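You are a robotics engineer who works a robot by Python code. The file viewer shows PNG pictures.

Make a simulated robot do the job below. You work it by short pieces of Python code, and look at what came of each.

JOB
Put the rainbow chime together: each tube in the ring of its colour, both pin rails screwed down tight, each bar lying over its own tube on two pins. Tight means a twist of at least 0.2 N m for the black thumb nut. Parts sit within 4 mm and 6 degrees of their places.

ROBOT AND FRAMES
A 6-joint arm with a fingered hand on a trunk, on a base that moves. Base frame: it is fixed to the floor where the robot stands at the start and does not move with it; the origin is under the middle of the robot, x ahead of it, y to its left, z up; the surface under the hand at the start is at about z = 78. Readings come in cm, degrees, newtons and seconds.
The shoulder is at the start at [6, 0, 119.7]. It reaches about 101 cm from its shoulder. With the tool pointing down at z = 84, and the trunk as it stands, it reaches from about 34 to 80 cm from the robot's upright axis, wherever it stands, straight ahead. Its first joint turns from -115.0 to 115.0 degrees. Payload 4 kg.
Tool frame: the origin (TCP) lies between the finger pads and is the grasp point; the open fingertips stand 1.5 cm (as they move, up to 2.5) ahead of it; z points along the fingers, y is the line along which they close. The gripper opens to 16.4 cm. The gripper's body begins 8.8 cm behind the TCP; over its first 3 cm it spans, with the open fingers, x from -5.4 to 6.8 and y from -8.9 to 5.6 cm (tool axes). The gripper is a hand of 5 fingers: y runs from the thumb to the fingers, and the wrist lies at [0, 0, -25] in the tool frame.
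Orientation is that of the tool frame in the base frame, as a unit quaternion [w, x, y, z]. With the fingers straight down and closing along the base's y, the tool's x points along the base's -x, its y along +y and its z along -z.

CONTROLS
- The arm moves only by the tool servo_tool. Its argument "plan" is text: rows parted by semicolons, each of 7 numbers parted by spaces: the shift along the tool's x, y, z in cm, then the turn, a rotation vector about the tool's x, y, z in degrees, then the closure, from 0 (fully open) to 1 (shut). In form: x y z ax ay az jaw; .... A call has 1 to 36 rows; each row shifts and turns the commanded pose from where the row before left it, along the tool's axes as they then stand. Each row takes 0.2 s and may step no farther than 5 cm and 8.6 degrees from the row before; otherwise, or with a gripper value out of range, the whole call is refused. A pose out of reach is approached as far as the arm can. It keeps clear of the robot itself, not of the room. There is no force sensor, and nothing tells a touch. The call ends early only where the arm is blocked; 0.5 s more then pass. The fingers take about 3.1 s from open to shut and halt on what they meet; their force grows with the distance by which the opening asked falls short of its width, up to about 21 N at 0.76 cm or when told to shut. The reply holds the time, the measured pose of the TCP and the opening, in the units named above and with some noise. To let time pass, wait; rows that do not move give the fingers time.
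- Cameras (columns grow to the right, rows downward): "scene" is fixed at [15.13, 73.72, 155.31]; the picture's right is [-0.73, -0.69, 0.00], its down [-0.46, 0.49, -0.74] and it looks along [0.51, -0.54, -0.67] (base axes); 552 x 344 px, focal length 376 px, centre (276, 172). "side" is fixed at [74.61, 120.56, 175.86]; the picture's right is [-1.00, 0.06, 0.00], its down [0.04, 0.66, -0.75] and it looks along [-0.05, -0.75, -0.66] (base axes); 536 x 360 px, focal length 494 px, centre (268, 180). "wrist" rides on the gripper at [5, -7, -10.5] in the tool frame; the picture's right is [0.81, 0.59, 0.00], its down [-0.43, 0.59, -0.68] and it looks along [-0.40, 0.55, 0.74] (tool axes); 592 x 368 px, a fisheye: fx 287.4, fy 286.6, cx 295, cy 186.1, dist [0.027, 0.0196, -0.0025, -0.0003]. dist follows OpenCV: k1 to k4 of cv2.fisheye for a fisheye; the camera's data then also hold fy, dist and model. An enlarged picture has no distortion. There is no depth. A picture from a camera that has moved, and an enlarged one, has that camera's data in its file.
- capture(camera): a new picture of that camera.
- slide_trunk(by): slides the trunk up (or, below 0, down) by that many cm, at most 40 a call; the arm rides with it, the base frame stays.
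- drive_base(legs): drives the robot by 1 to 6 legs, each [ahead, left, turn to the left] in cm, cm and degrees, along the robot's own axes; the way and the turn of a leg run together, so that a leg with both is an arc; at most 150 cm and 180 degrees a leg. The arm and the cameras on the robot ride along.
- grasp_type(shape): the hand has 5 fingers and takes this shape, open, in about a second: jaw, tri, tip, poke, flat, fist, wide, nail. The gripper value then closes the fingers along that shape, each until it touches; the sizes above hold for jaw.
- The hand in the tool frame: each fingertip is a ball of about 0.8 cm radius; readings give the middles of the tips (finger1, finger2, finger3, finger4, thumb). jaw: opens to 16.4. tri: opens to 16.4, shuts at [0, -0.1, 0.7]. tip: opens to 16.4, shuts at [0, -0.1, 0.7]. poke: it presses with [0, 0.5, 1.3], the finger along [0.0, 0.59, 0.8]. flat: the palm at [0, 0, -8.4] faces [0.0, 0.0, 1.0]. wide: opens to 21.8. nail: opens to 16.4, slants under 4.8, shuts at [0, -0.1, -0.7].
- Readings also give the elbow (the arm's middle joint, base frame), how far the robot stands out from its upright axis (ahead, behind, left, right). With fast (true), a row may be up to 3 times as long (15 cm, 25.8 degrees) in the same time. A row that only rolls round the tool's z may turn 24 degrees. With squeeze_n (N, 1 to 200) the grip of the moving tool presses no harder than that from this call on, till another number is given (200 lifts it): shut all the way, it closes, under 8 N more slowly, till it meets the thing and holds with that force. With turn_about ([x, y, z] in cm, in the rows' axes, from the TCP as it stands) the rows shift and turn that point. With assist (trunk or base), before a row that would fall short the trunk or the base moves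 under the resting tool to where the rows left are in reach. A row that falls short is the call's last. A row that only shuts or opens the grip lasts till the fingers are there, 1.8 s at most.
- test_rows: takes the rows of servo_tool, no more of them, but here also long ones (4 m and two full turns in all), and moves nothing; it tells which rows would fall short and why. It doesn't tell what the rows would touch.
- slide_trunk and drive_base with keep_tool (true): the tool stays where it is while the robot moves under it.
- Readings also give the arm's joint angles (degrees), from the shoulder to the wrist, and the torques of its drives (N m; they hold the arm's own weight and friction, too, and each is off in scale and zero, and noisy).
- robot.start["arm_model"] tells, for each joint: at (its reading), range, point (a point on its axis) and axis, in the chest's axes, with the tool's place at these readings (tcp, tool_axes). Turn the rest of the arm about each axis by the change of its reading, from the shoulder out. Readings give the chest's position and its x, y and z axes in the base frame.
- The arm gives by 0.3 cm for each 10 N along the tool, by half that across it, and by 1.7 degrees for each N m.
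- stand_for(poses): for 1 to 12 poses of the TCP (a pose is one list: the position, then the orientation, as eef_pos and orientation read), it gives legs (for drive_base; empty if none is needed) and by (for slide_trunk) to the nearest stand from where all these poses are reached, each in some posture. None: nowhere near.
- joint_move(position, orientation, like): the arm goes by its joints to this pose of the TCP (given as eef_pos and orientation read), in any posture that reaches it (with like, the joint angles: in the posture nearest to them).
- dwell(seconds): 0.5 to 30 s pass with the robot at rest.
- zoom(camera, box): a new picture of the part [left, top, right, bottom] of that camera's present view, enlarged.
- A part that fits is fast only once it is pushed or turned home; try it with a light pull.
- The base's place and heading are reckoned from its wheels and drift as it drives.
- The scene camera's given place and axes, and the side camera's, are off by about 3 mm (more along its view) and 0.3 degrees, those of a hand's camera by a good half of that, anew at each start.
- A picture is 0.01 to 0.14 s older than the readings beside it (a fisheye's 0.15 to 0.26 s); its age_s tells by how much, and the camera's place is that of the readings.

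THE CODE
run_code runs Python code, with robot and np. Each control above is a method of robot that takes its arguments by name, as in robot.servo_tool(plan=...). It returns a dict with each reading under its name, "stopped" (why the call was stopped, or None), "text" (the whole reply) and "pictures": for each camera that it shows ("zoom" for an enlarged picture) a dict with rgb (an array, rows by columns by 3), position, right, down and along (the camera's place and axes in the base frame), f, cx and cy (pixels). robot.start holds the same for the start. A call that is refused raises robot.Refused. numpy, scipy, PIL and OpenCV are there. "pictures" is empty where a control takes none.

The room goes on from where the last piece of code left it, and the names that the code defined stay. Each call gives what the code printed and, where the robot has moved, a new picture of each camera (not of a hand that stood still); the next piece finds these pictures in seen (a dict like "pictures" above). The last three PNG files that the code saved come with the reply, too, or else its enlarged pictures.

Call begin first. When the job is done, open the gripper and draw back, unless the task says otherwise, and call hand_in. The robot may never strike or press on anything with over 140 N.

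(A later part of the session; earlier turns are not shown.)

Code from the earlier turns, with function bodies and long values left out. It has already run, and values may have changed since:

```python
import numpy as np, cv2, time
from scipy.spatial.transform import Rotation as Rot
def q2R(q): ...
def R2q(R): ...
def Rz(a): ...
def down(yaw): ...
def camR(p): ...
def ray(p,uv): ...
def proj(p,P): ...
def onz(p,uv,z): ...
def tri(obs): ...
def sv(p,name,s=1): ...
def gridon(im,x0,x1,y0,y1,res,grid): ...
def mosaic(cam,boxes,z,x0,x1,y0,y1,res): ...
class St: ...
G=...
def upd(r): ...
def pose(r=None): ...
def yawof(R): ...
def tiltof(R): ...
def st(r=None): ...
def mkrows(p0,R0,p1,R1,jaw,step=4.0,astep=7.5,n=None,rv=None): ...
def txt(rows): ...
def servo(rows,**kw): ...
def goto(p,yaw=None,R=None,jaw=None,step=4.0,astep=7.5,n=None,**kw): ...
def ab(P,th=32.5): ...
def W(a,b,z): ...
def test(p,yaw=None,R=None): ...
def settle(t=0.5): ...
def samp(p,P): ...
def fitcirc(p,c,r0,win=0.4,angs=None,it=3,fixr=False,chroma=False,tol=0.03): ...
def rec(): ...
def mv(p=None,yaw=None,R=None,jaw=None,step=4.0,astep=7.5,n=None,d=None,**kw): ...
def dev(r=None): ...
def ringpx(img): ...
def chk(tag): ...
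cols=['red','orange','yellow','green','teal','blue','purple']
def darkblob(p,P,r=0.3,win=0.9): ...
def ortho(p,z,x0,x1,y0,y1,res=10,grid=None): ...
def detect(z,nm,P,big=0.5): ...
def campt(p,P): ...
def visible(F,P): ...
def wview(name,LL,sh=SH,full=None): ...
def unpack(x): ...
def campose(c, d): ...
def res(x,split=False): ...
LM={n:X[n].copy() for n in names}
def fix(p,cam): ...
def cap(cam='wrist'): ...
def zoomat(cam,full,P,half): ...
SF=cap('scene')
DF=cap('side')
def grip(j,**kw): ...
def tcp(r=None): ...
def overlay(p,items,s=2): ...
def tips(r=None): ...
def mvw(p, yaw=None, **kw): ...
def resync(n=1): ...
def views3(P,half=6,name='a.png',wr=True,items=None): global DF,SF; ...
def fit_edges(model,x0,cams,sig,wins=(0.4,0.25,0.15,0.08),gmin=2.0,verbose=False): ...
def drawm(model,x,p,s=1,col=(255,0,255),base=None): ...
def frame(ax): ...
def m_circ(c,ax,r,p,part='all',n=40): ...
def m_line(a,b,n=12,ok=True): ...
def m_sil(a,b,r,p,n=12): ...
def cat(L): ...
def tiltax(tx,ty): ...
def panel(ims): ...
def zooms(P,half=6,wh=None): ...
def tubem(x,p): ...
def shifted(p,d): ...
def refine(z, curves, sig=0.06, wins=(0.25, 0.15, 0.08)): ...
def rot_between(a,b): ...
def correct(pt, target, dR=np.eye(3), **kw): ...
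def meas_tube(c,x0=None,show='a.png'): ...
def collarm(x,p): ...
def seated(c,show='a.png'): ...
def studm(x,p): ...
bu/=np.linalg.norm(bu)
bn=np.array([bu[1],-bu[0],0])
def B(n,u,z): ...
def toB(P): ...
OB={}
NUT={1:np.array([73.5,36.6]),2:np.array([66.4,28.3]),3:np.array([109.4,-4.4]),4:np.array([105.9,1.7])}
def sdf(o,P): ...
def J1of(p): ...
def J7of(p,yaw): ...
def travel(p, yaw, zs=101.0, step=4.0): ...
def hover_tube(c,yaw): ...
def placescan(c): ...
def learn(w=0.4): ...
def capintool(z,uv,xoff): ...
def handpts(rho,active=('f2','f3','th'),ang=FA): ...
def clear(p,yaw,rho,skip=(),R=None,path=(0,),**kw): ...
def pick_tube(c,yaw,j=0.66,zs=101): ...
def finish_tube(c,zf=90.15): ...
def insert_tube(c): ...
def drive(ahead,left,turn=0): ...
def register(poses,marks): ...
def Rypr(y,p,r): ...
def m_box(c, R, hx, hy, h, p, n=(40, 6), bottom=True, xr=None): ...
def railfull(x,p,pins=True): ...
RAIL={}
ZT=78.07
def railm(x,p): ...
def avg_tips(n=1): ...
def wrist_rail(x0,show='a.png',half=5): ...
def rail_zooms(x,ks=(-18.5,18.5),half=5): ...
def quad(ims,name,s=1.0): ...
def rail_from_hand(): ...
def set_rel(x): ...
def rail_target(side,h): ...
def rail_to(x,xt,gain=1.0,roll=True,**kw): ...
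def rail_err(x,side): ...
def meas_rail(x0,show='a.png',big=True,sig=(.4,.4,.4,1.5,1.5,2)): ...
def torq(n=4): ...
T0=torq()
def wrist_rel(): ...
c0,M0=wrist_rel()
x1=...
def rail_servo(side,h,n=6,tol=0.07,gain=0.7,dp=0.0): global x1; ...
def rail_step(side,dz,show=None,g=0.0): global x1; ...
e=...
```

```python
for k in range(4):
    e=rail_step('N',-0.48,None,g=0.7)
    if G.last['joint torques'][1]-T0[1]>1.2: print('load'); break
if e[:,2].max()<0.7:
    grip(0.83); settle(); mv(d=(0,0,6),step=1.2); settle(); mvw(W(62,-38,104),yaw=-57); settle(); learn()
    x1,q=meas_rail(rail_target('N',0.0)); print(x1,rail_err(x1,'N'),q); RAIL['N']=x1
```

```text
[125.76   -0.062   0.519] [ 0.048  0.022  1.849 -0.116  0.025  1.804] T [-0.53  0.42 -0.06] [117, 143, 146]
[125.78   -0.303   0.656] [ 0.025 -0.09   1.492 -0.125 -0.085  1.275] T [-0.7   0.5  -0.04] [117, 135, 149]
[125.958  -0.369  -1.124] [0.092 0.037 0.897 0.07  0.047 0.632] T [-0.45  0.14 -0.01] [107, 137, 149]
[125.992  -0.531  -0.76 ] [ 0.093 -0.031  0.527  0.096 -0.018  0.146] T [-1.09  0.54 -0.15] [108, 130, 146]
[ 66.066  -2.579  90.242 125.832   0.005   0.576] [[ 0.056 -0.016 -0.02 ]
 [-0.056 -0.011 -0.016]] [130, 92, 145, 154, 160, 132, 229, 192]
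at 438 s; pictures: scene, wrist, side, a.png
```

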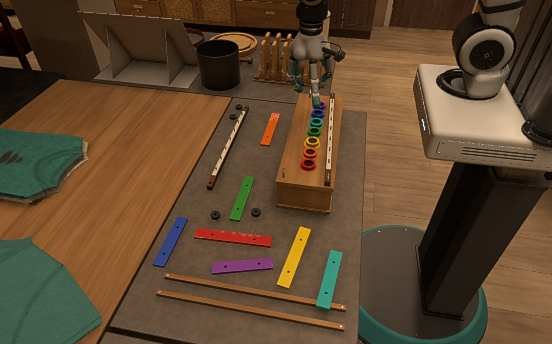

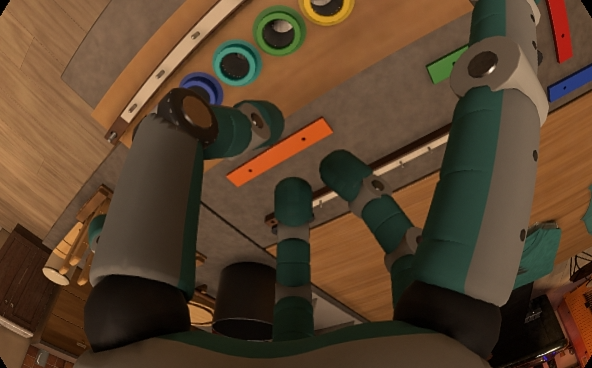

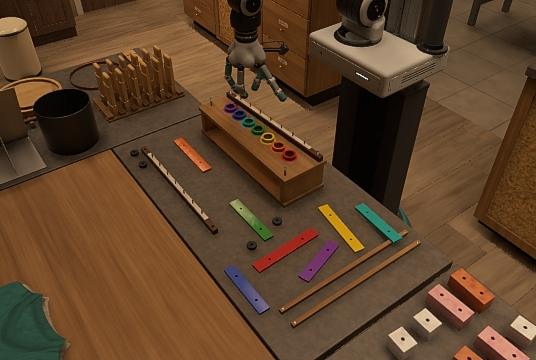

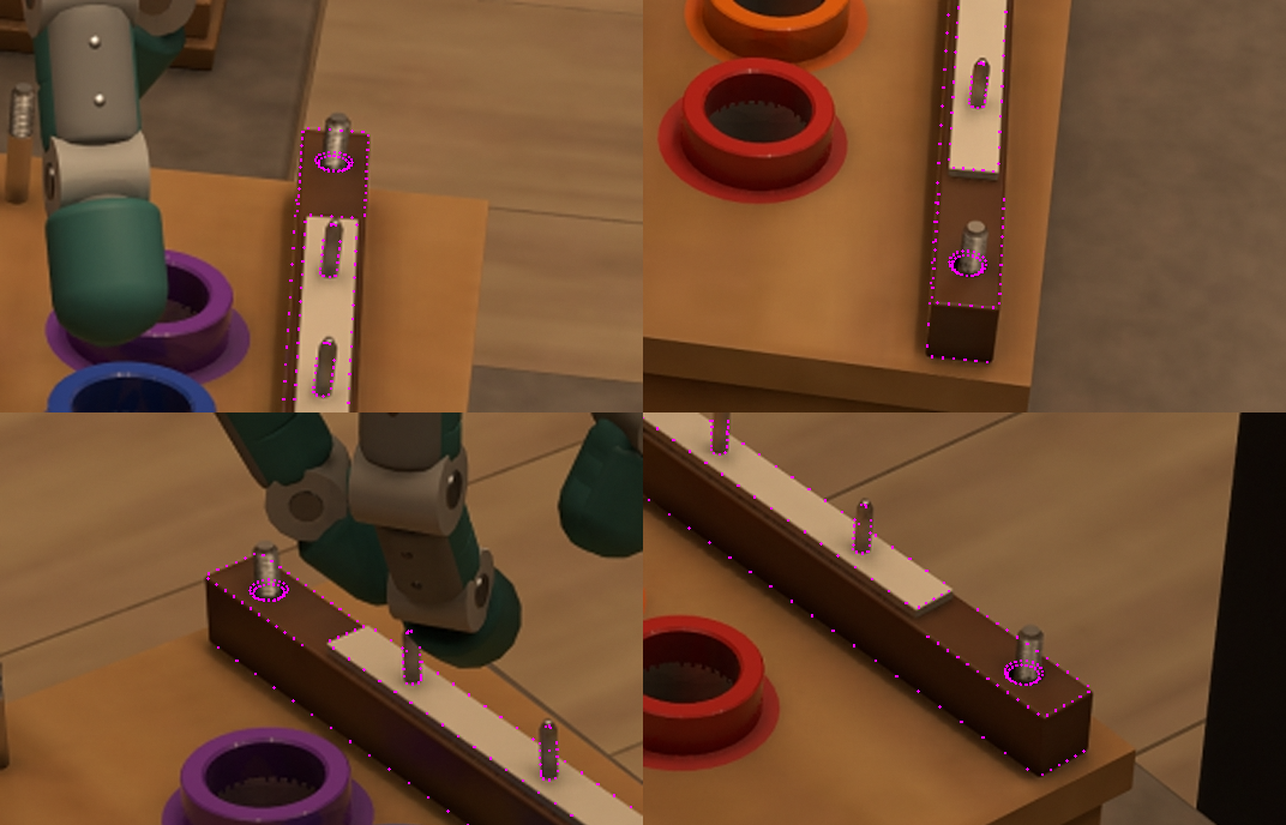

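```python
x,q=meas_rail(RAIL['far'][:6],None); print(x,x-RAIL['far'][:6],q)
grip(0.79); c=x[:3].copy(); ry=x[3]-180; Rr=Rz(x[3]); ey=down(ry)[:,1]
travel(c+0.2*ey+[0,0,3.3],ry); settle(); learn(); st()
xx,q=wrist_rail(x,None); print(xx-x[:6],q)
tr=np.array([(Rr.T@(t-(x[:3]+xx[:3])/2)) for t in tips()[[1,2,4]]]); print(tr)
ex=-(tr[0,0]+tr[1,0]+2*tr[2,0])/4; eyy=-(tr[0,1]+tr[1,1]+2*tr[2,1])/4; ez=-0.6-tr[:,2].mean()
mv(d=Rr@np.array([ex,eyy,0])+[0,0,-1.5],step=0.8); mv(d=(0,0,ez+1.5),step=0.6); settle(); st()
print(np.array([(Rr.T@(t-x[:3])) for t in tips()[[1,2,4]]]))
grip(1.0,squeeze_n=15); settle(1); st(); print(G.last['fingertips'])
x1,q=meas_rail(x,None); print(x1,q); set_rel(x1)
mv(d=(0,0,1.5),step=0.5); settle(1); st()
x0=rail_from_hand(); x1,q=meas_rail(x0); print(x0,x1,q)
```

```text
[ 94.722  12.682  79.828 122.595   0.019  -0.05 ] [ 0.157  0.09  -0.004  0.209  0.008 -0.049] [137, 130, 144, 144, 157, 153, 175, 163]
t 442.6 pos [94.66 12.63 83.15] yaw -57.74 tilt 0.16 w 3.61 J [4.2, 60.3, 0.0, 74.0, 0.1, 45.4, -3.1] T [-0.4, -26.13, -0.06, -7.14, -0.05, 0.13, 0.09] 
[ 0.039  0.035  0.046  0.135  0.002 -0.001] [(99, 570)]
[[ 1.687 -2.13   2.82 ]
 [-1.384 -2.244  2.573]
 [ 0.117  2.453  2.669]]
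t 445.0 pos [94.91 12.35 79.86] yaw -57.74 tilt 0.16 w 3.61 J [4.4, 64.5, 0.0, 71.6, 0.1, 43.7, -3.3] T [-0.39, -26.35, -0.08, -7.08, -0.05, 0.13, 0.09] 
[[ 1.32  -2.217 -0.447]
 [-1.75  -2.331 -0.694]
 [-0.249  2.366 -0.598]]
t 448.6 pos [94.92 12.35 79.83] yaw -57.74 tilt 0.16 w 1.28 J [4.4, 64.5, 0.0, 71.6, 0.1, 43.6, -3.3] T [-0.33, -26.7, -0.09, -7.39, -0.1, 0.13, 0.09] 
[[9.61, -3.14, 0.3], [0.7, 1.07, 0.6], [-0.67, 1.22, 0.73], [-8.9, -2.86, 0.55], [0.01, -1.58, 0.69]]
[ 94.79   12.745  79.867 122.298  -0.064  -1.593] [97, 127, 100, 140, 85, 113, 97, 151]
t 450.6 pos [94.99 12.35 81.41] yaw -57.74 tilt 0.16 w 1.21 J [4.5, 62.7, 0.0, 72.4, 0.1, 44.6, -3.4] T [-0.38, -26.68, -0.2, -7.48, -0.07, 0.14, 0.07] 
[ 94.86   12.745  81.447 122.298  -0.064  -1.593] [ 94.86   12.668  81.464 122.415  -0.26   -2.052] [101, 119, 101, 139, 84, 106, 106, 147]
at 451 s; pictures: scene, wrist, side, a.png
```

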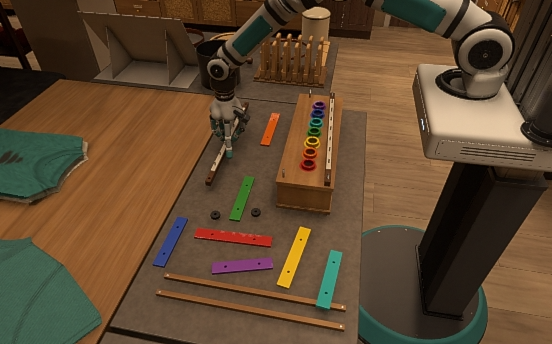

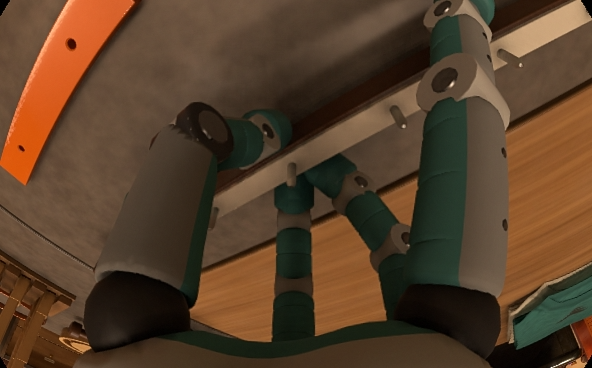

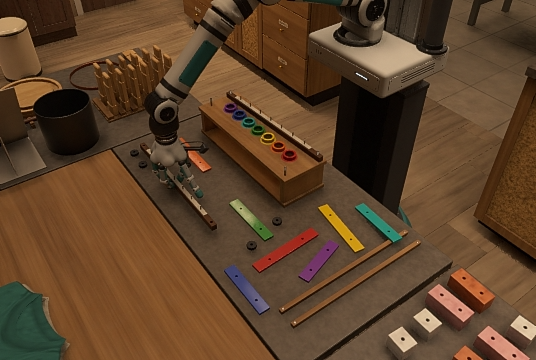

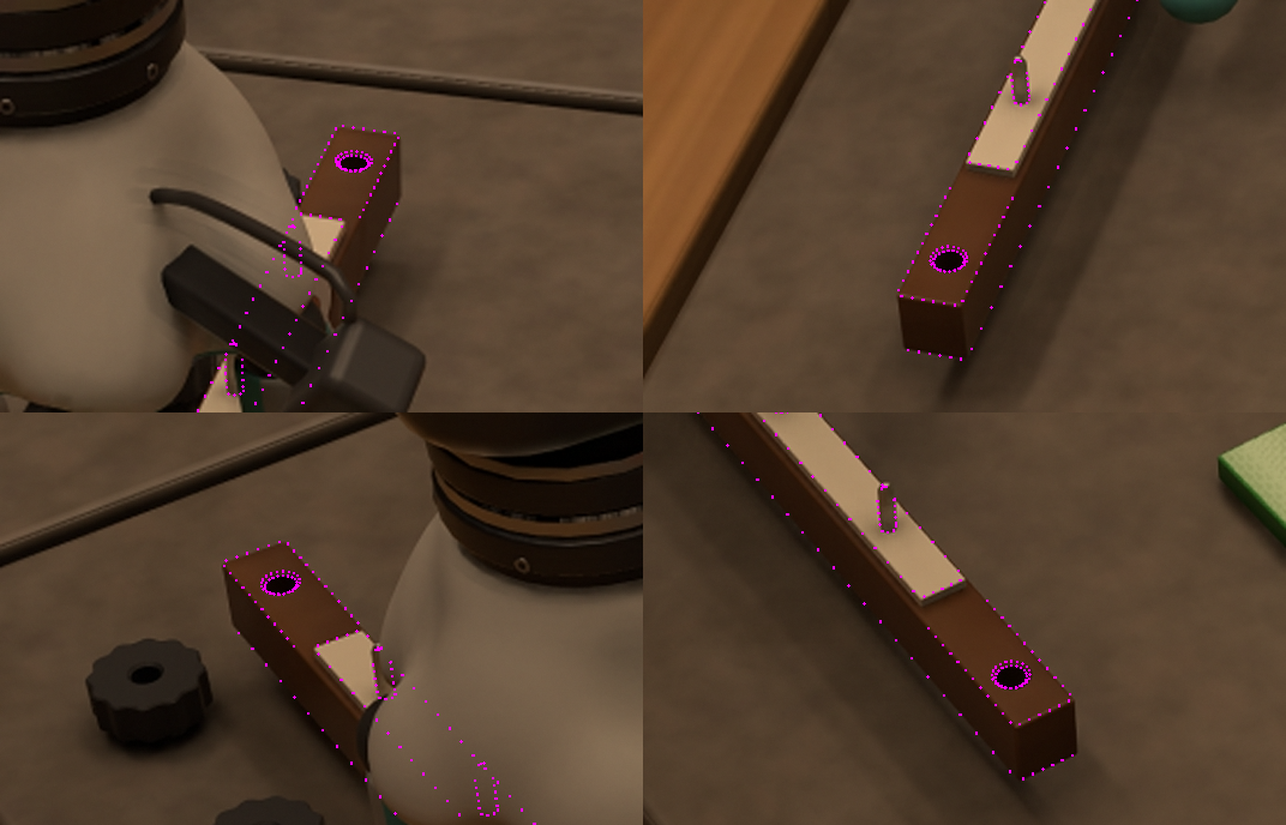

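```python
set_rel(x1)
mv(d=(0,0,4),step=1.5); mv(d=(0,0,12),step=3)
x0=rail_from_hand(); xt=rail_target('F',7); xt[5]=x0[5]*0.5; rail_to(x0,xt,step=2.5); settle(); learn()
x0=rail_from_hand(); xt=rail_target('F',4.3); xt[5]=x0[5]; rail_to(x0,xt,step=1.2); settle(1); st()
x0=rail_from_hand(); x1,q=meas_rail(x0); print(x0,x1,q); print(rail_err(x1,'F')); set_rel(x1)
T0=torq()
```

```text
t 458.2 pos [74.18  2.38 94.69] yaw -59.75 tilt 1.03 w 1.19 J [2.3, 21.0, 0.0, 125.5, -1.0, 34.3, 1.7] T [-0.36, -15.43, -0.12, -6.16, -0.06, 0.17, 0.08] 
[ 74.089   2.631  94.746 120.41    0.21   -1.002] [ 73.857   2.505  94.659 119.633   0.11   -1.351] [58, 129, 125, 148, 79, 132, 149, 164]
[[ 0.078 -0.034  4.361]
 [-0.38   0.001  4.439]]
at 460 s; pictures: scene, wrist, side, a.png
```

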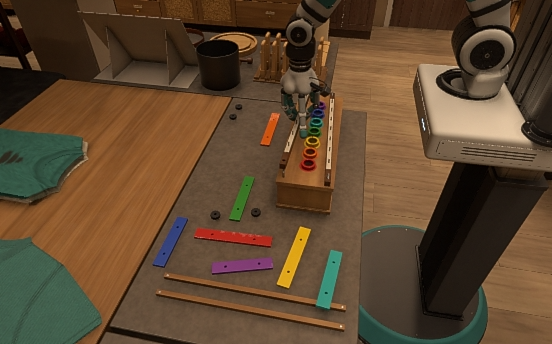

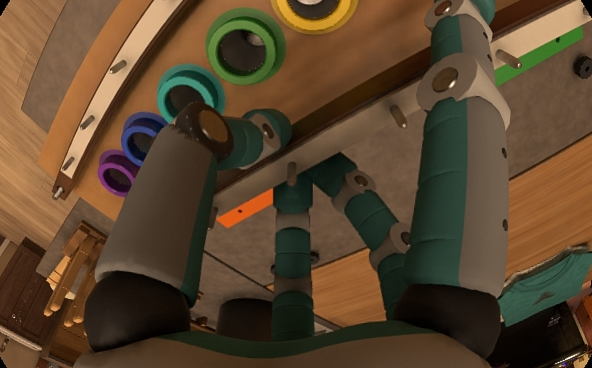

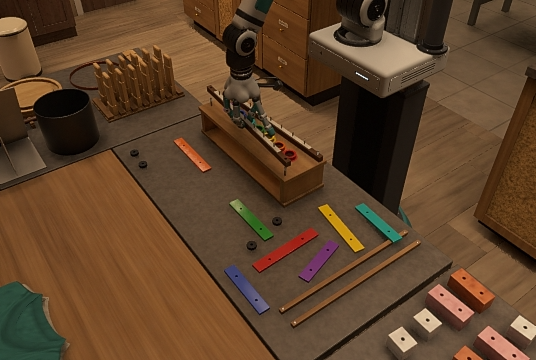

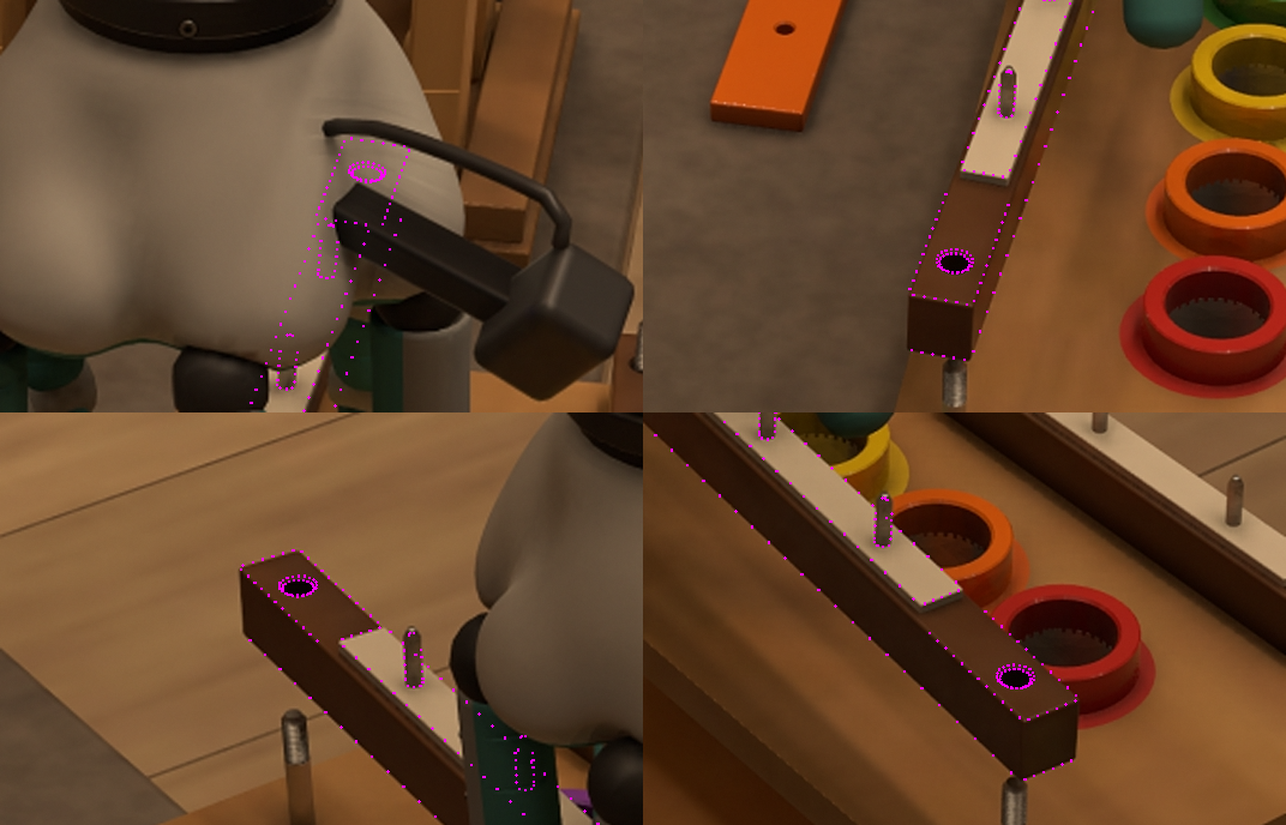

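```python
def rail_servo(side,h,n=8,tol=0.08,gain=0.7):
    global x1
    for k in range(n):
        xt=rail_target(side,h); xt[5]=x1[5]*0.8
        rail_to(x1,xt,gain=gain,n=2); settle()
        x1,q=meas_rail(rail_from_hand(),None); x1,q=meas_rail(x1,None); set_rel(x1); e=rail_err(x1,side); print(k,x1[3:],e.ravel(),G.last['joint torques'][1],q[1:4])
        if abs(e[:,:2]).max()<tol: return True
    return False
if rail_servo('F',3.25):
    for k in range(4):
        e=rail_step('F',-0.25,'a.png')
        if abs(e[:,:2]).max()>0.19 or G.last['joint torques'][1]-T0[1]>1.0: break
```

```text
0 [120.344   1.131  -0.542] [-0.009  0.003  2.812  0.044  0.018  3.624] -15.77 [120, 121, 152]
[120.275   1.271  -0.601] [0.006 0.03  2.49  0.009 0.049 3.403] T [-0.6   0.21  0.01] [124, 122, 149]
[120.266   1.278  -0.632] [0.021 0.044 2.254 0.017 0.063 3.171] T [-0.67  0.36  0.02] [126, 118, 156]
[120.219   0.961  -0.63 ] [ 0.021  0.072  2.196 -0.016  0.089  2.886] T [-0.53  0.34  0.  ] [121, 122, 148]
[120.433   0.683  -0.884] [-0.041  0.035  2.021  0.075  0.041  2.511] T [-0.61  0.42  0.  ] [117, 126, 150]
at 466 s; pictures: scene, wrist, side, a.png
```

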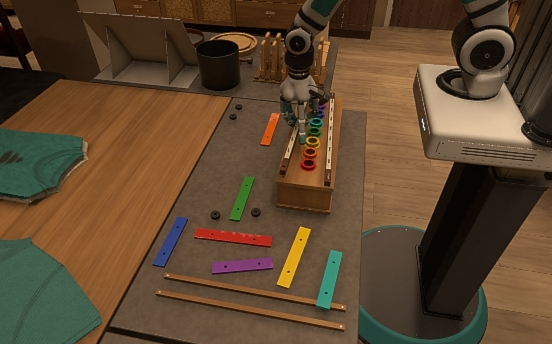

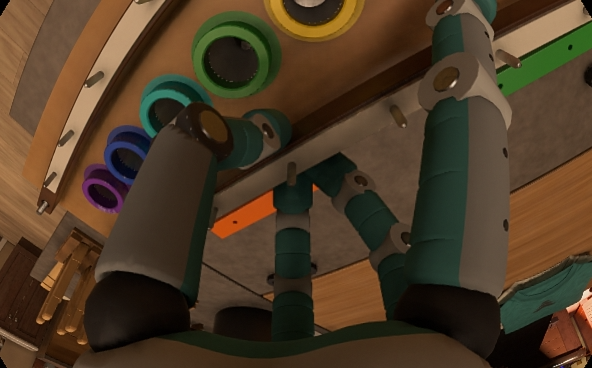

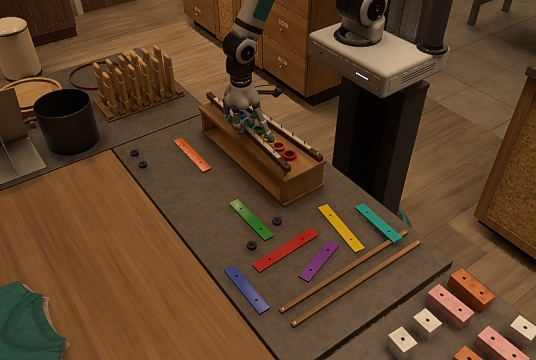

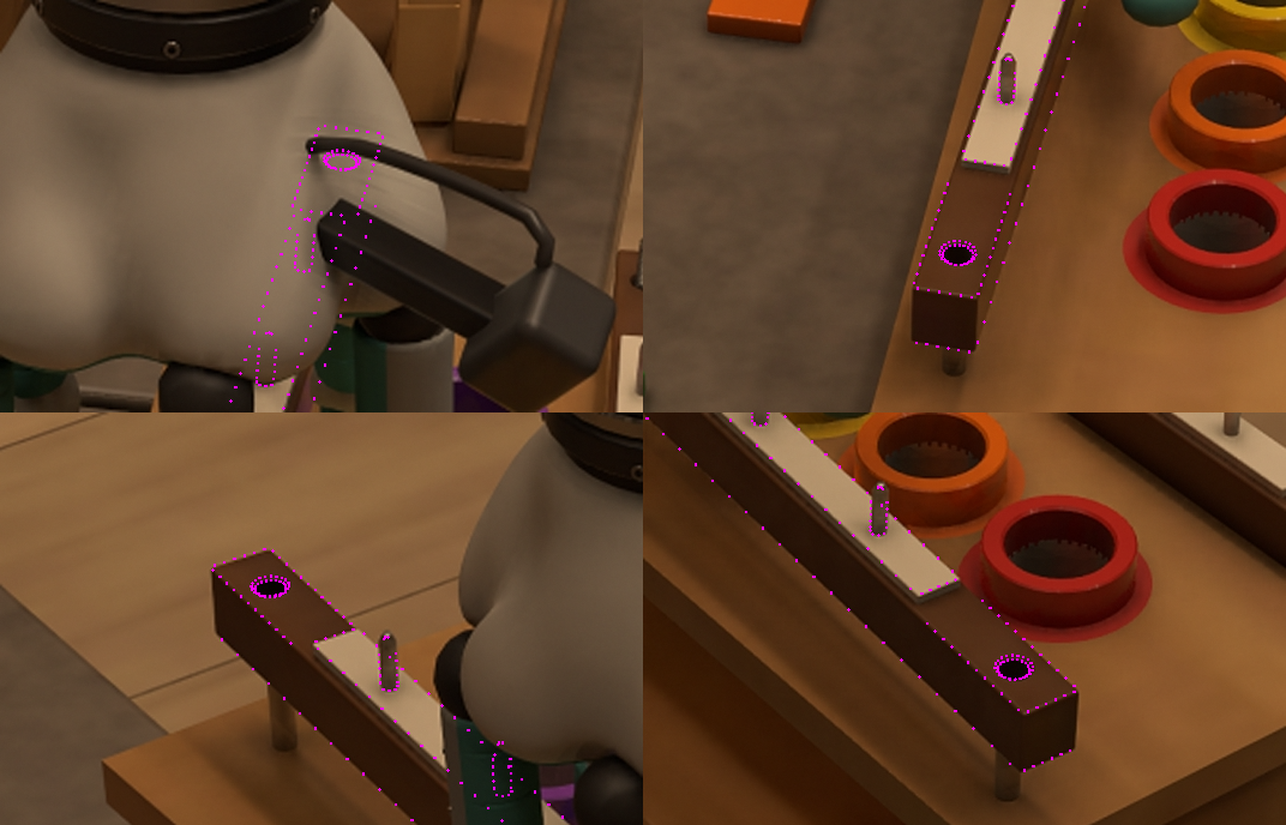

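```python
for k in range(3):
    e=rail_step('F',-0.47,None,g=0.7)
    if G.last['joint torques'][1]-T0[1]>1.2: print('load'); break
print([toB(t).round(2) for t in tips()])
if e[:,2].mean()<1.1:
    grip(0.84); settle(); mv(d=(0,0,6),step=1.2); settle(); mvw(W(78,-20,102),yaw=-57); settle(); learn()
    x1,q=meas_rail(rail_target('F',0.0)); print(x1,rail_err(x1,'F'),q); RAIL['F']=x1
```

```text
[120.409   0.752  -0.93 ] [-0.047  0.037  1.479  0.052  0.045  2.019] T [-1.01  0.5   0.  ] [113, 121, 145]
[120.266   0.667  -1.132] [-0.064  0.017  1.137 -0.068  0.029  1.616] T [-0.66  1.37  0.33] [123, 119, 145]
[120.408   0.746  -1.166] [-0.051 -0.111  0.521  0.048 -0.104  1.056] T [-1.03  0.58  0.01] [112, 120, 133]
[array([2.26, 9.53, 2.29]), array([6.03, 0.5 , 2.  ]), array([ 5.99, -1.11,  1.92]), array([ 1.79, -9.04,  2.21]), array([ 3.42, -0.19,  1.95])]
[ 74.009   2.508  90.247 120.198  -0.001   0.124] [[-0.042 -0.097 -0.013]
 [-0.094 -0.085 -0.014]] [130, 115, 58, 108, 173, 159, 67, 107]
at 476 s; pictures: scene, wrist, side, a.png
```

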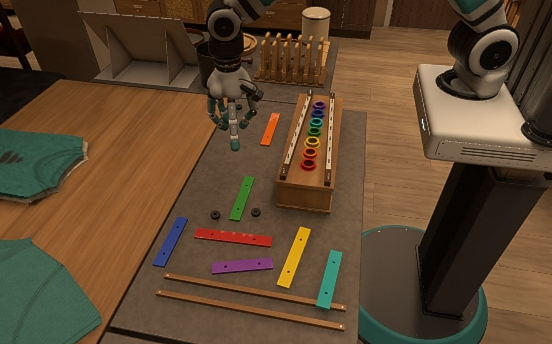

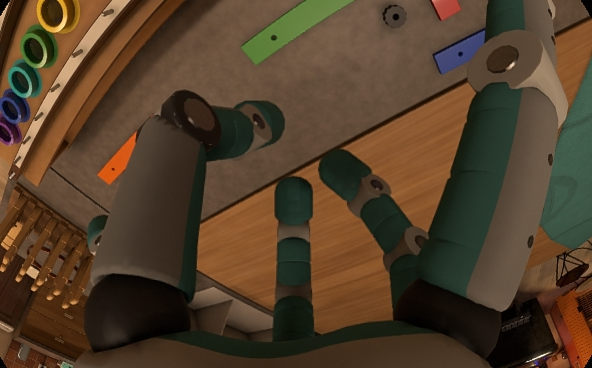

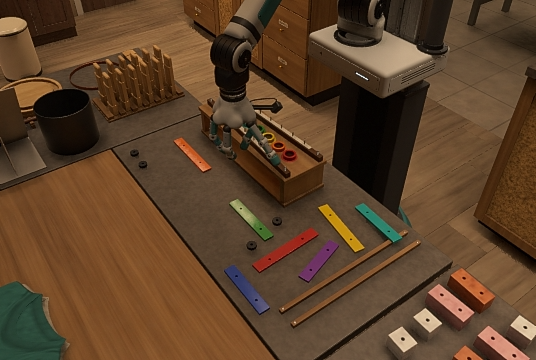

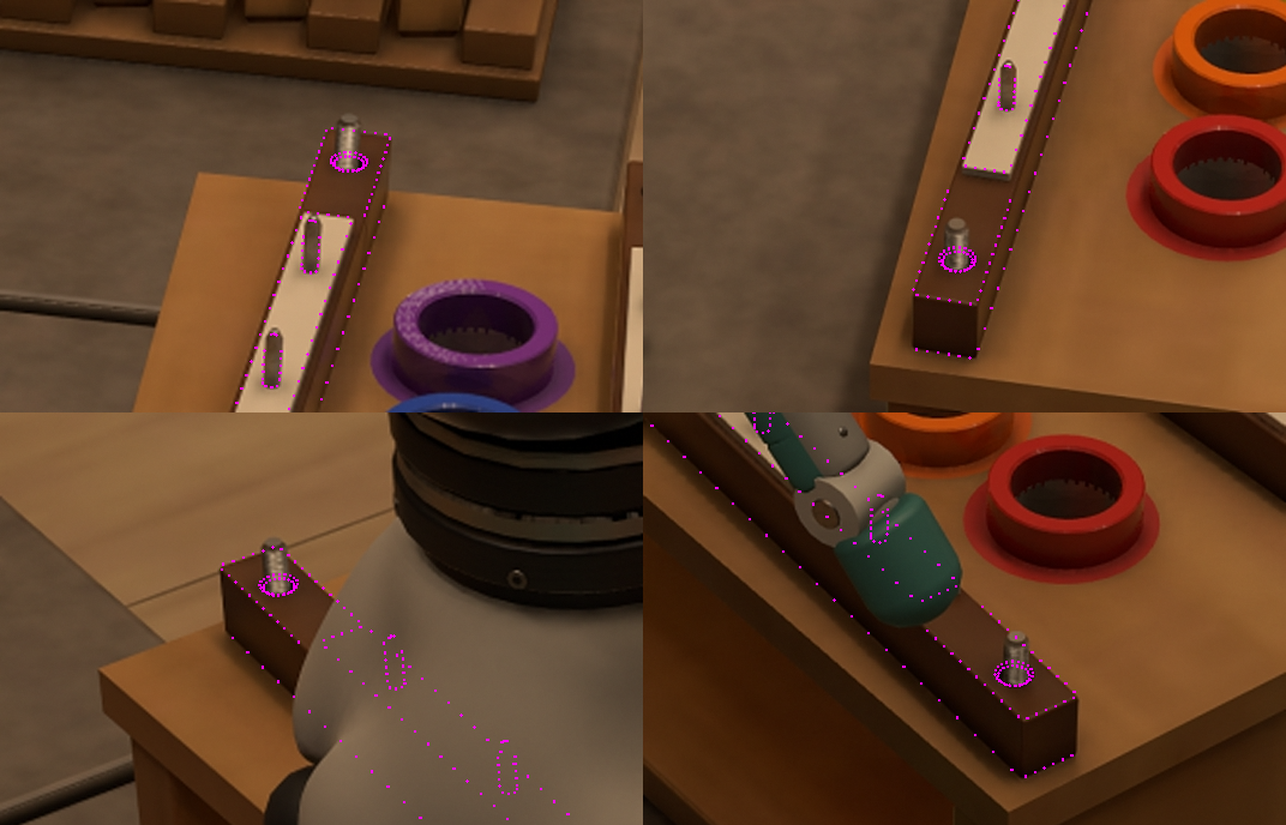

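```python
mv(d=(0,0,3)); grip(0.0); r=upd(robot.grasp_type(shape='jaw')); G.jaw=0.0; print(r['fingertips']); settle(); print(dev())
mvw(W(72,-24,92),yaw=10); settle(); Wf=cap()
P=np.array([*NUT[1],79.2])
z=zoomat('wrist',Wf,P,2.2); z2=zoomat('scene',SF,P,2.5); z3=zoomat('side',DF,P,2.5)
sv(panel([z2['rgb'],z3['rgb'],z['rgb']]),'a.png')
ZN=[z2,z3,z]
sv(np.hstack([ortho(zz,79.5,P[0]-2.2,P[0]+2.2,P[1]-2.2,P[1]+2.2,100,0.5) for zz in ZN]),'b.png')
```

```text
[[8.59, -2.68, 0.64], [5.26, 7.31, 0.74], [-5.37, 7.31, 0.7], [-8.65, -2.78, 0.59], [0.01, -8.99, 0.67]]
(array([0.013, 0.057, 0.722]), array([-0.055, -0.101, -0.023]))
at 483 s; pictures: scene, wrist, side, a.png, b.png
```

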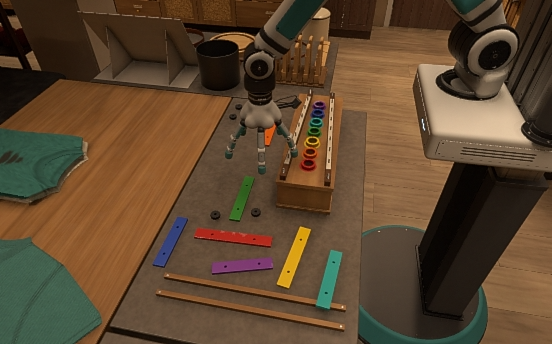

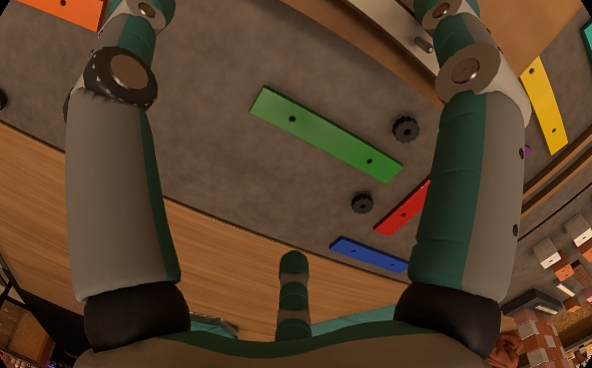

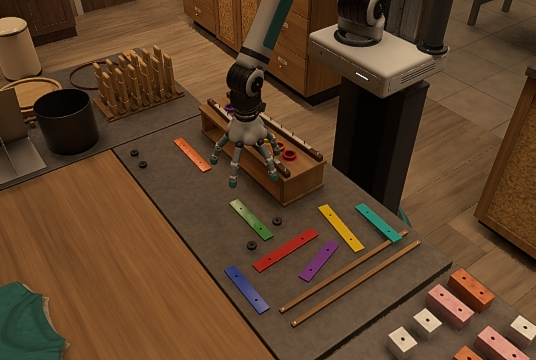

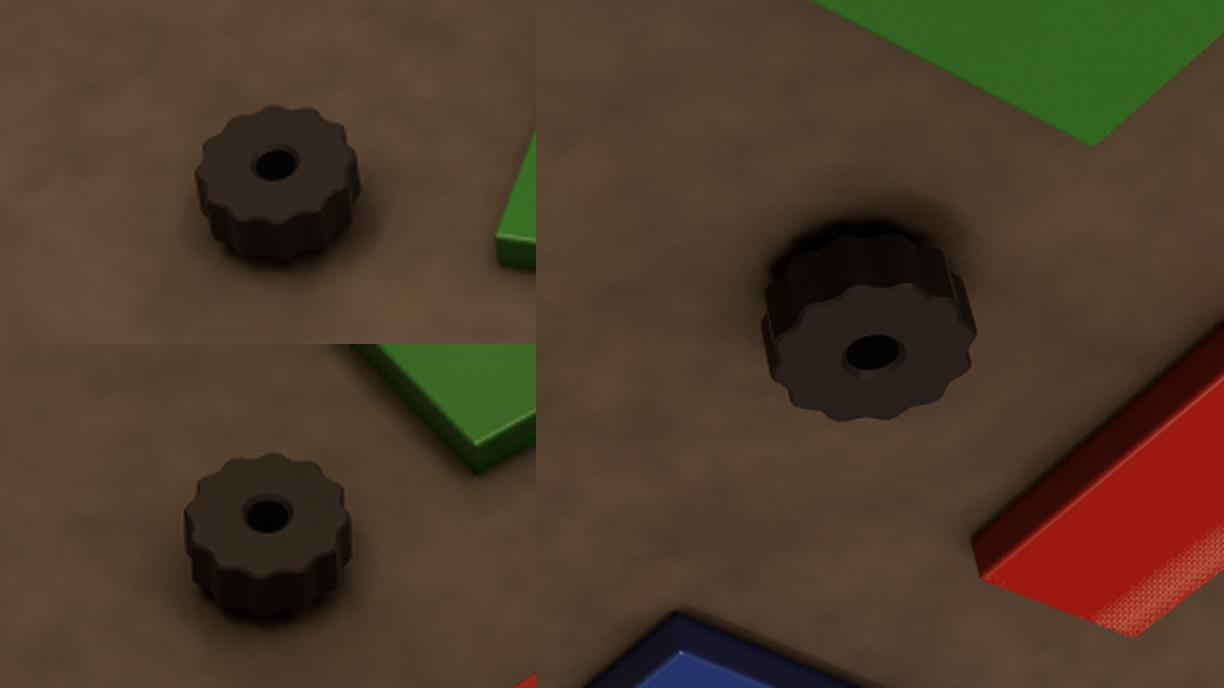

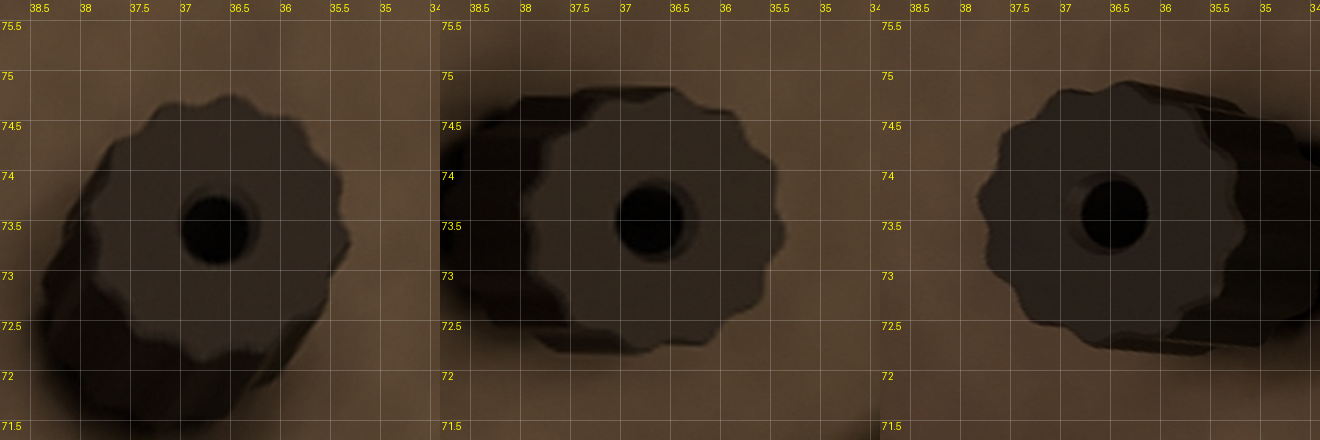

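```python
st(); print([toB(t).round(2) for t in tips()])
views3(tips()[0],4,'b.png')
mv(d=(0,0,12),step=2); mvw(W(84,-45,104),yaw=10); settle()
for s in 'FN':
    x1,q=meas_rail(RAIL[s],'a.png' if s=='F' else None); print(s,x1-RAIL[s],rail_err(x1,s).ravel(),q)
```

```text
t 483.2 pos [73.66 18.33 91.92] yaw 9.76 tilt 0.23 w 16.33 J [-13.2, 34.2, 0.0, 108.0, -0.1, 37.5, -53.0] T [-0.41, -19.61, -0.08, -6.56, -0.09, 0.16, 0.13] 
[array([ 4.32, 14.18,  2.89]), array([11.28, 22.23,  2.73]), array([21.05, 18.05,  2.82]), array([19.98,  7.5 ,  2.91]), array([9.69, 5.18, 2.83])]
F [-0.005 -0.003 -0.005  0.011 -0.008 -0.069] [-0.049 -0.097 -0.015 -0.094 -0.086 -0.022] [134, 105, 141, 134, 171, 157, 196, 178]
N [-0.001 -0.005 -0.003  0.011  0.004  0.228] [ 0.041 -0.02  -0.024 -0.063 -0.015 -0.018] [131, 99, 145, 153, 169, 141, 230, 191]
at 487 s; pictures: scene, wrist, side, b.png, a.png
```

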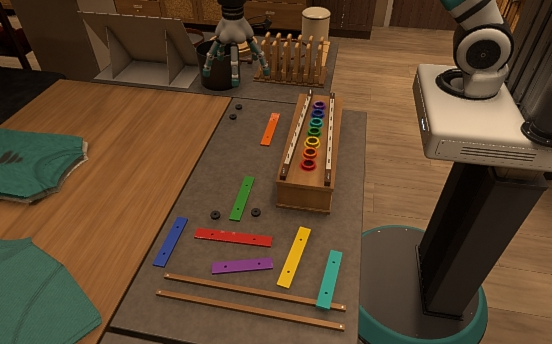

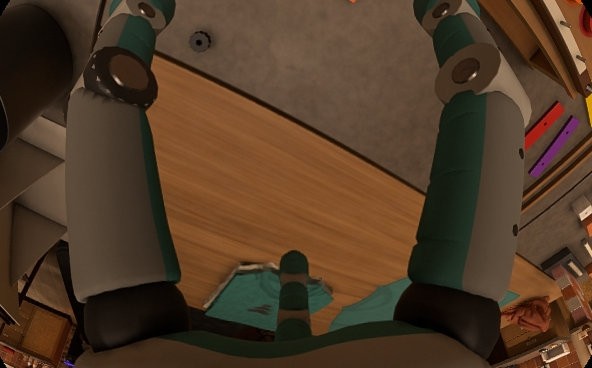

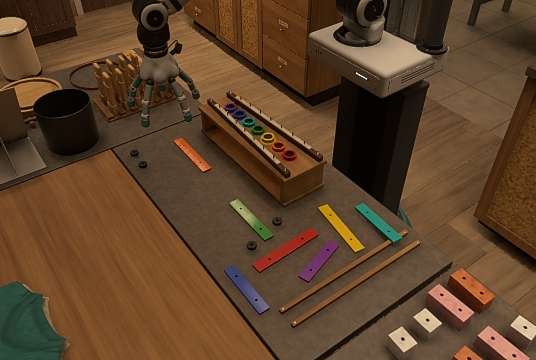

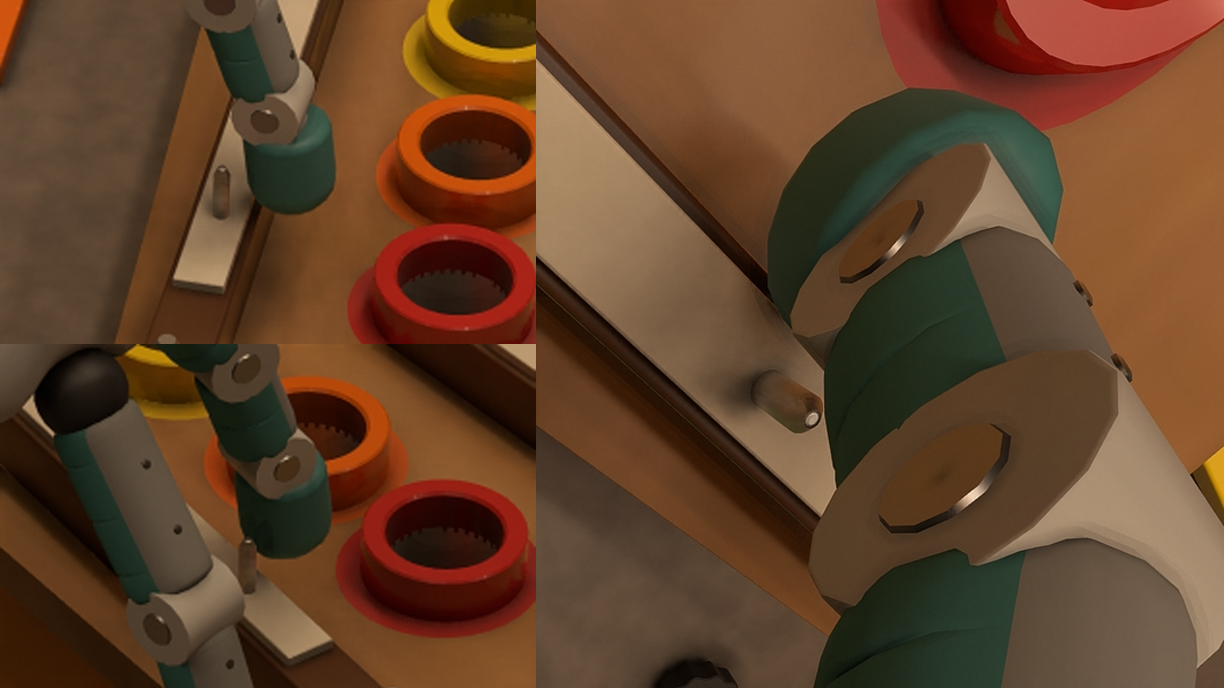

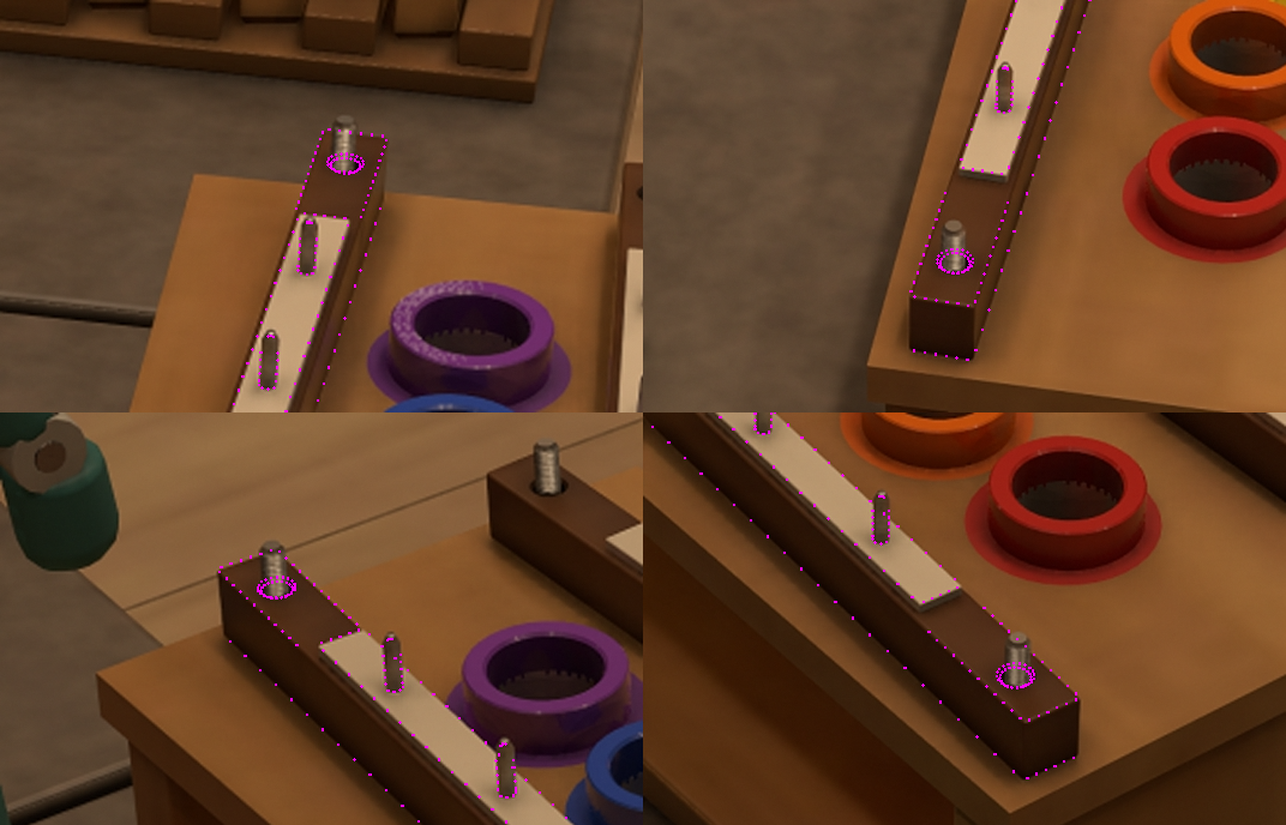

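```python
def gam(p,g=0.55):
    q=dict(p); q['rgb']=(255*(p['rgb']/255.)**g).astype(np.uint8); return q
NDIM=[1.25,0.05,0.33,1.05]
def nutfull(x,p):
    c=x[:3]; e1,e2,ax=frame(tiltax(x[3],x[4])); ph=np.radians(x[5]); r0,ra,rh,hk=x[6:10]
    A=np.arange(96)*2*np.pi/96+ph; D=np.cos(A)[:,None]*e1+np.sin(A)[:,None]*e2; r=r0+ra*np.cos(12*(A-ph)); dr=-12*ra*np.sin(12*(A-ph))
    T=dr[:,None]*D+r[:,None]*np.cross(ax,D); T/=np.linalg.norm(T,axis=1,keepdims=True)
    P=c+r[:,None]*D; v=p['position']-c; v=v-ax*(v@ax); v/=np.linalg.norm(v)
    return cat([(P,T,np.ones(96,bool)),(P-hk*ax,T,D@v>0.3),m_circ(c,ax,rh+0.085,p,'far',n=24),m_circ(c-0.085*ax,ax,rh,p,n=24)])
def nutm(x,p): return nutfull([*x[:6],*NDIM],p)
def fit_nut(x0,Z,sig=(.3,.3,.3,2,2,20),wins=(0.25,0.15,0.1,0.05),phases=(0,10,20)):
    Z=[gam(z) for z in Z]; best=None
    for ph in phases:
        x,q=fit_edges(nutm,[*x0[:5],x0[5]+ph],Z,sig,wins,gmin=1.0); s=sum(a for a,b in q)
        if best is None or s>best[0]: best=(s,x,[a for a,b in q])
    return best[1],best[2]
NP={}; ims=[]
for k in NUT:
    P=np.array([*NUT[k],79.5]); 
    if k==3: P[:2]=[108.9,-3.85]
    if k==4: P[:2]=[105.4,2.1]
    Z=[zoomat('scene',SF,P,2.5),zoomat('side',DF,P,2.5)]
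    c,s=darkblob(Z[0],P,0.33,0.9); P[:2]=c[:2]
    x,q=fit_nut([*P,0,0,0],Z,sig=(.3,.3,.3,.02,.02,20)); 
    xf,qq=fit_edges(nutfull,[*x,*NDIM],[gam(z) for z in Z],[.1,.1,.1,.02,.02,5,.03,.02,.03,.2],(0.15,0.1,0.05),gmin=1.0)
    print(k,x,q,xf[6:],ab(x)); NP[k]=x
    ims.append(np.vstack([drawm(nutm,x,gam(z))[40:300,130:410] for z in Z]))
sv(np.hstack(ims),'a.png',1.2)
for k in ('rail1','rail2'): OB.pop(k,None)
for s in 'NF':
    x=RAIL[s]; R=Rz(x[3]); OB['rail'+s]=('box',x[:3]-[0,0,0.89],x[3],[22,0.8,0.89]); OB['felt'+s]=('box',x[:3],x[3],[17.53,0.6,0.3])
    for k in range(-3,4): OB['pin%s%d'%(s,k)]=('cyl',(x[:3]+k*5.016*R[:,0])[:2],0.2,x[2],x[2]+1.55)
for k in NP: OB['nut%d'%k]=('cyl',NP[k][:2],1.3,ZT,NP[k][2])
BL={}
for c in cols:
    A,Bq=LM['bar_%s0'%c],LM['bar_%s1'%c]; d=A-Bq; BL[c]=np.linalg.norm(d)/0.552
    OB['bar_'+c]=('box',(A+Bq)/2-[0,0,0.35],np.degrees(np.arctan2(d[1],d[0])),[BL[c]/2,1.5,0.35 if c!='teal' else 1.0])
print(BL)
ALL=('f1','f2','f3','f4','th')
for k in NP:
    P=NP[k][:3]+[0,0,0.3]
    print(k,J1of(P),[(y,*clear(P,y,[2.0,2.8],skip=['nut%d'%k],active=ALL,path=(0,2,4,6,8))) for y in range(-90,-10,12)])
```

```text
1 [73.497 36.588 79.452 -0.003  0.002 22.713] [137, 165] [1.273 0.059 0.335 0.956] [81.646 -8.632]
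2 [66.306 28.377 79.446 -0.004  0.002 -4.937] [169, 170] [1.287 0.053 0.339 0.909] [ 71.169 -11.693]
3 [109.164  -4.024  79.453  -0.003   0.003   5.912] [129, 163] [1.294 0.046 0.246 0.918] [ 89.906 -62.048]
4 [105.735   1.903  79.449  -0.003   0.003  -5.273] [128, 161] [1.288 0.049 0.295 0.922] [ 90.199 -55.206]
{'red': np.float64(19.95632419455559), 'orange': np.float64(19.055787499324563), 'yellow': np.float64(18.145348614371716), 'green': np.float64(17.252148881105754), 'teal': np.float64(16.367679573839812), 'blue': np.float64(15.440608880190615), 'purple': np.float64(14.524265034931945)}
1 (np.float64(-24.073339358960773), np.float64(65.47428352102982)) [(-90, 0.57, 'f4', 'bar_green'), (-78, 0.3, 'th', 'bar_green'), (-66, -0.02, 'th', 'bar_green'), (-54, -0.05, 'th', 'bar_green'), (-42, 0.04, 'th', 'bar_green'), (-30, 0.25, 'th', 'bar_green'), (-18, 0.57, 'th', 'bar_green')]
2 (np.float64(-25.85974590696207), np.float64(54.72026299950974)) [(-90, -0.44, 'f4', 'box'), (-78, -0.14, 'f2', 'bar_green'), (-66, 0.06, 'f2', 'bar_green'), (-54, 0.18, 'f3', 'bar_green'), (-42, -0.07, 'f3', 'bar_green'), (-30, -0.4, 'th', 'box'), (-18, -0.44, 'th', 'box')]
3 (np.float64(21.879394731315145), np.float64(72.1057557665196)) [(-90, 1.43, 'f1', 'nut4'), (-78, 1.3, 'f1', 'nut4'), (-66, 1.43, 'f1', 'nut4'), (-54, 1.8, 'f1', 'nut4'), (-42, 2.33, 'f1', 'nut4'), (-30, 1.8, 'f2', 'nut4'), (-18, 1.43, 'f2', 'nut4')]
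4 (np.float64(16.568348956683046), np.float64(70.26635966716314)) [(-90, 1.8, 'f3', 'nut3'), (-78, 2.33, 'f3', 'nut3'), (-66, 1.8, 'f4', 'nut3'), (-54, 1.43, 'f4', 'nut3'), (-42, 1.29, 'f4', 'nut3'), (-30, 1.43, 'f4', 'nut3'), (-18, 1.8, 'f4', 'nut3')]
at 487 s; pictures: a.png
```

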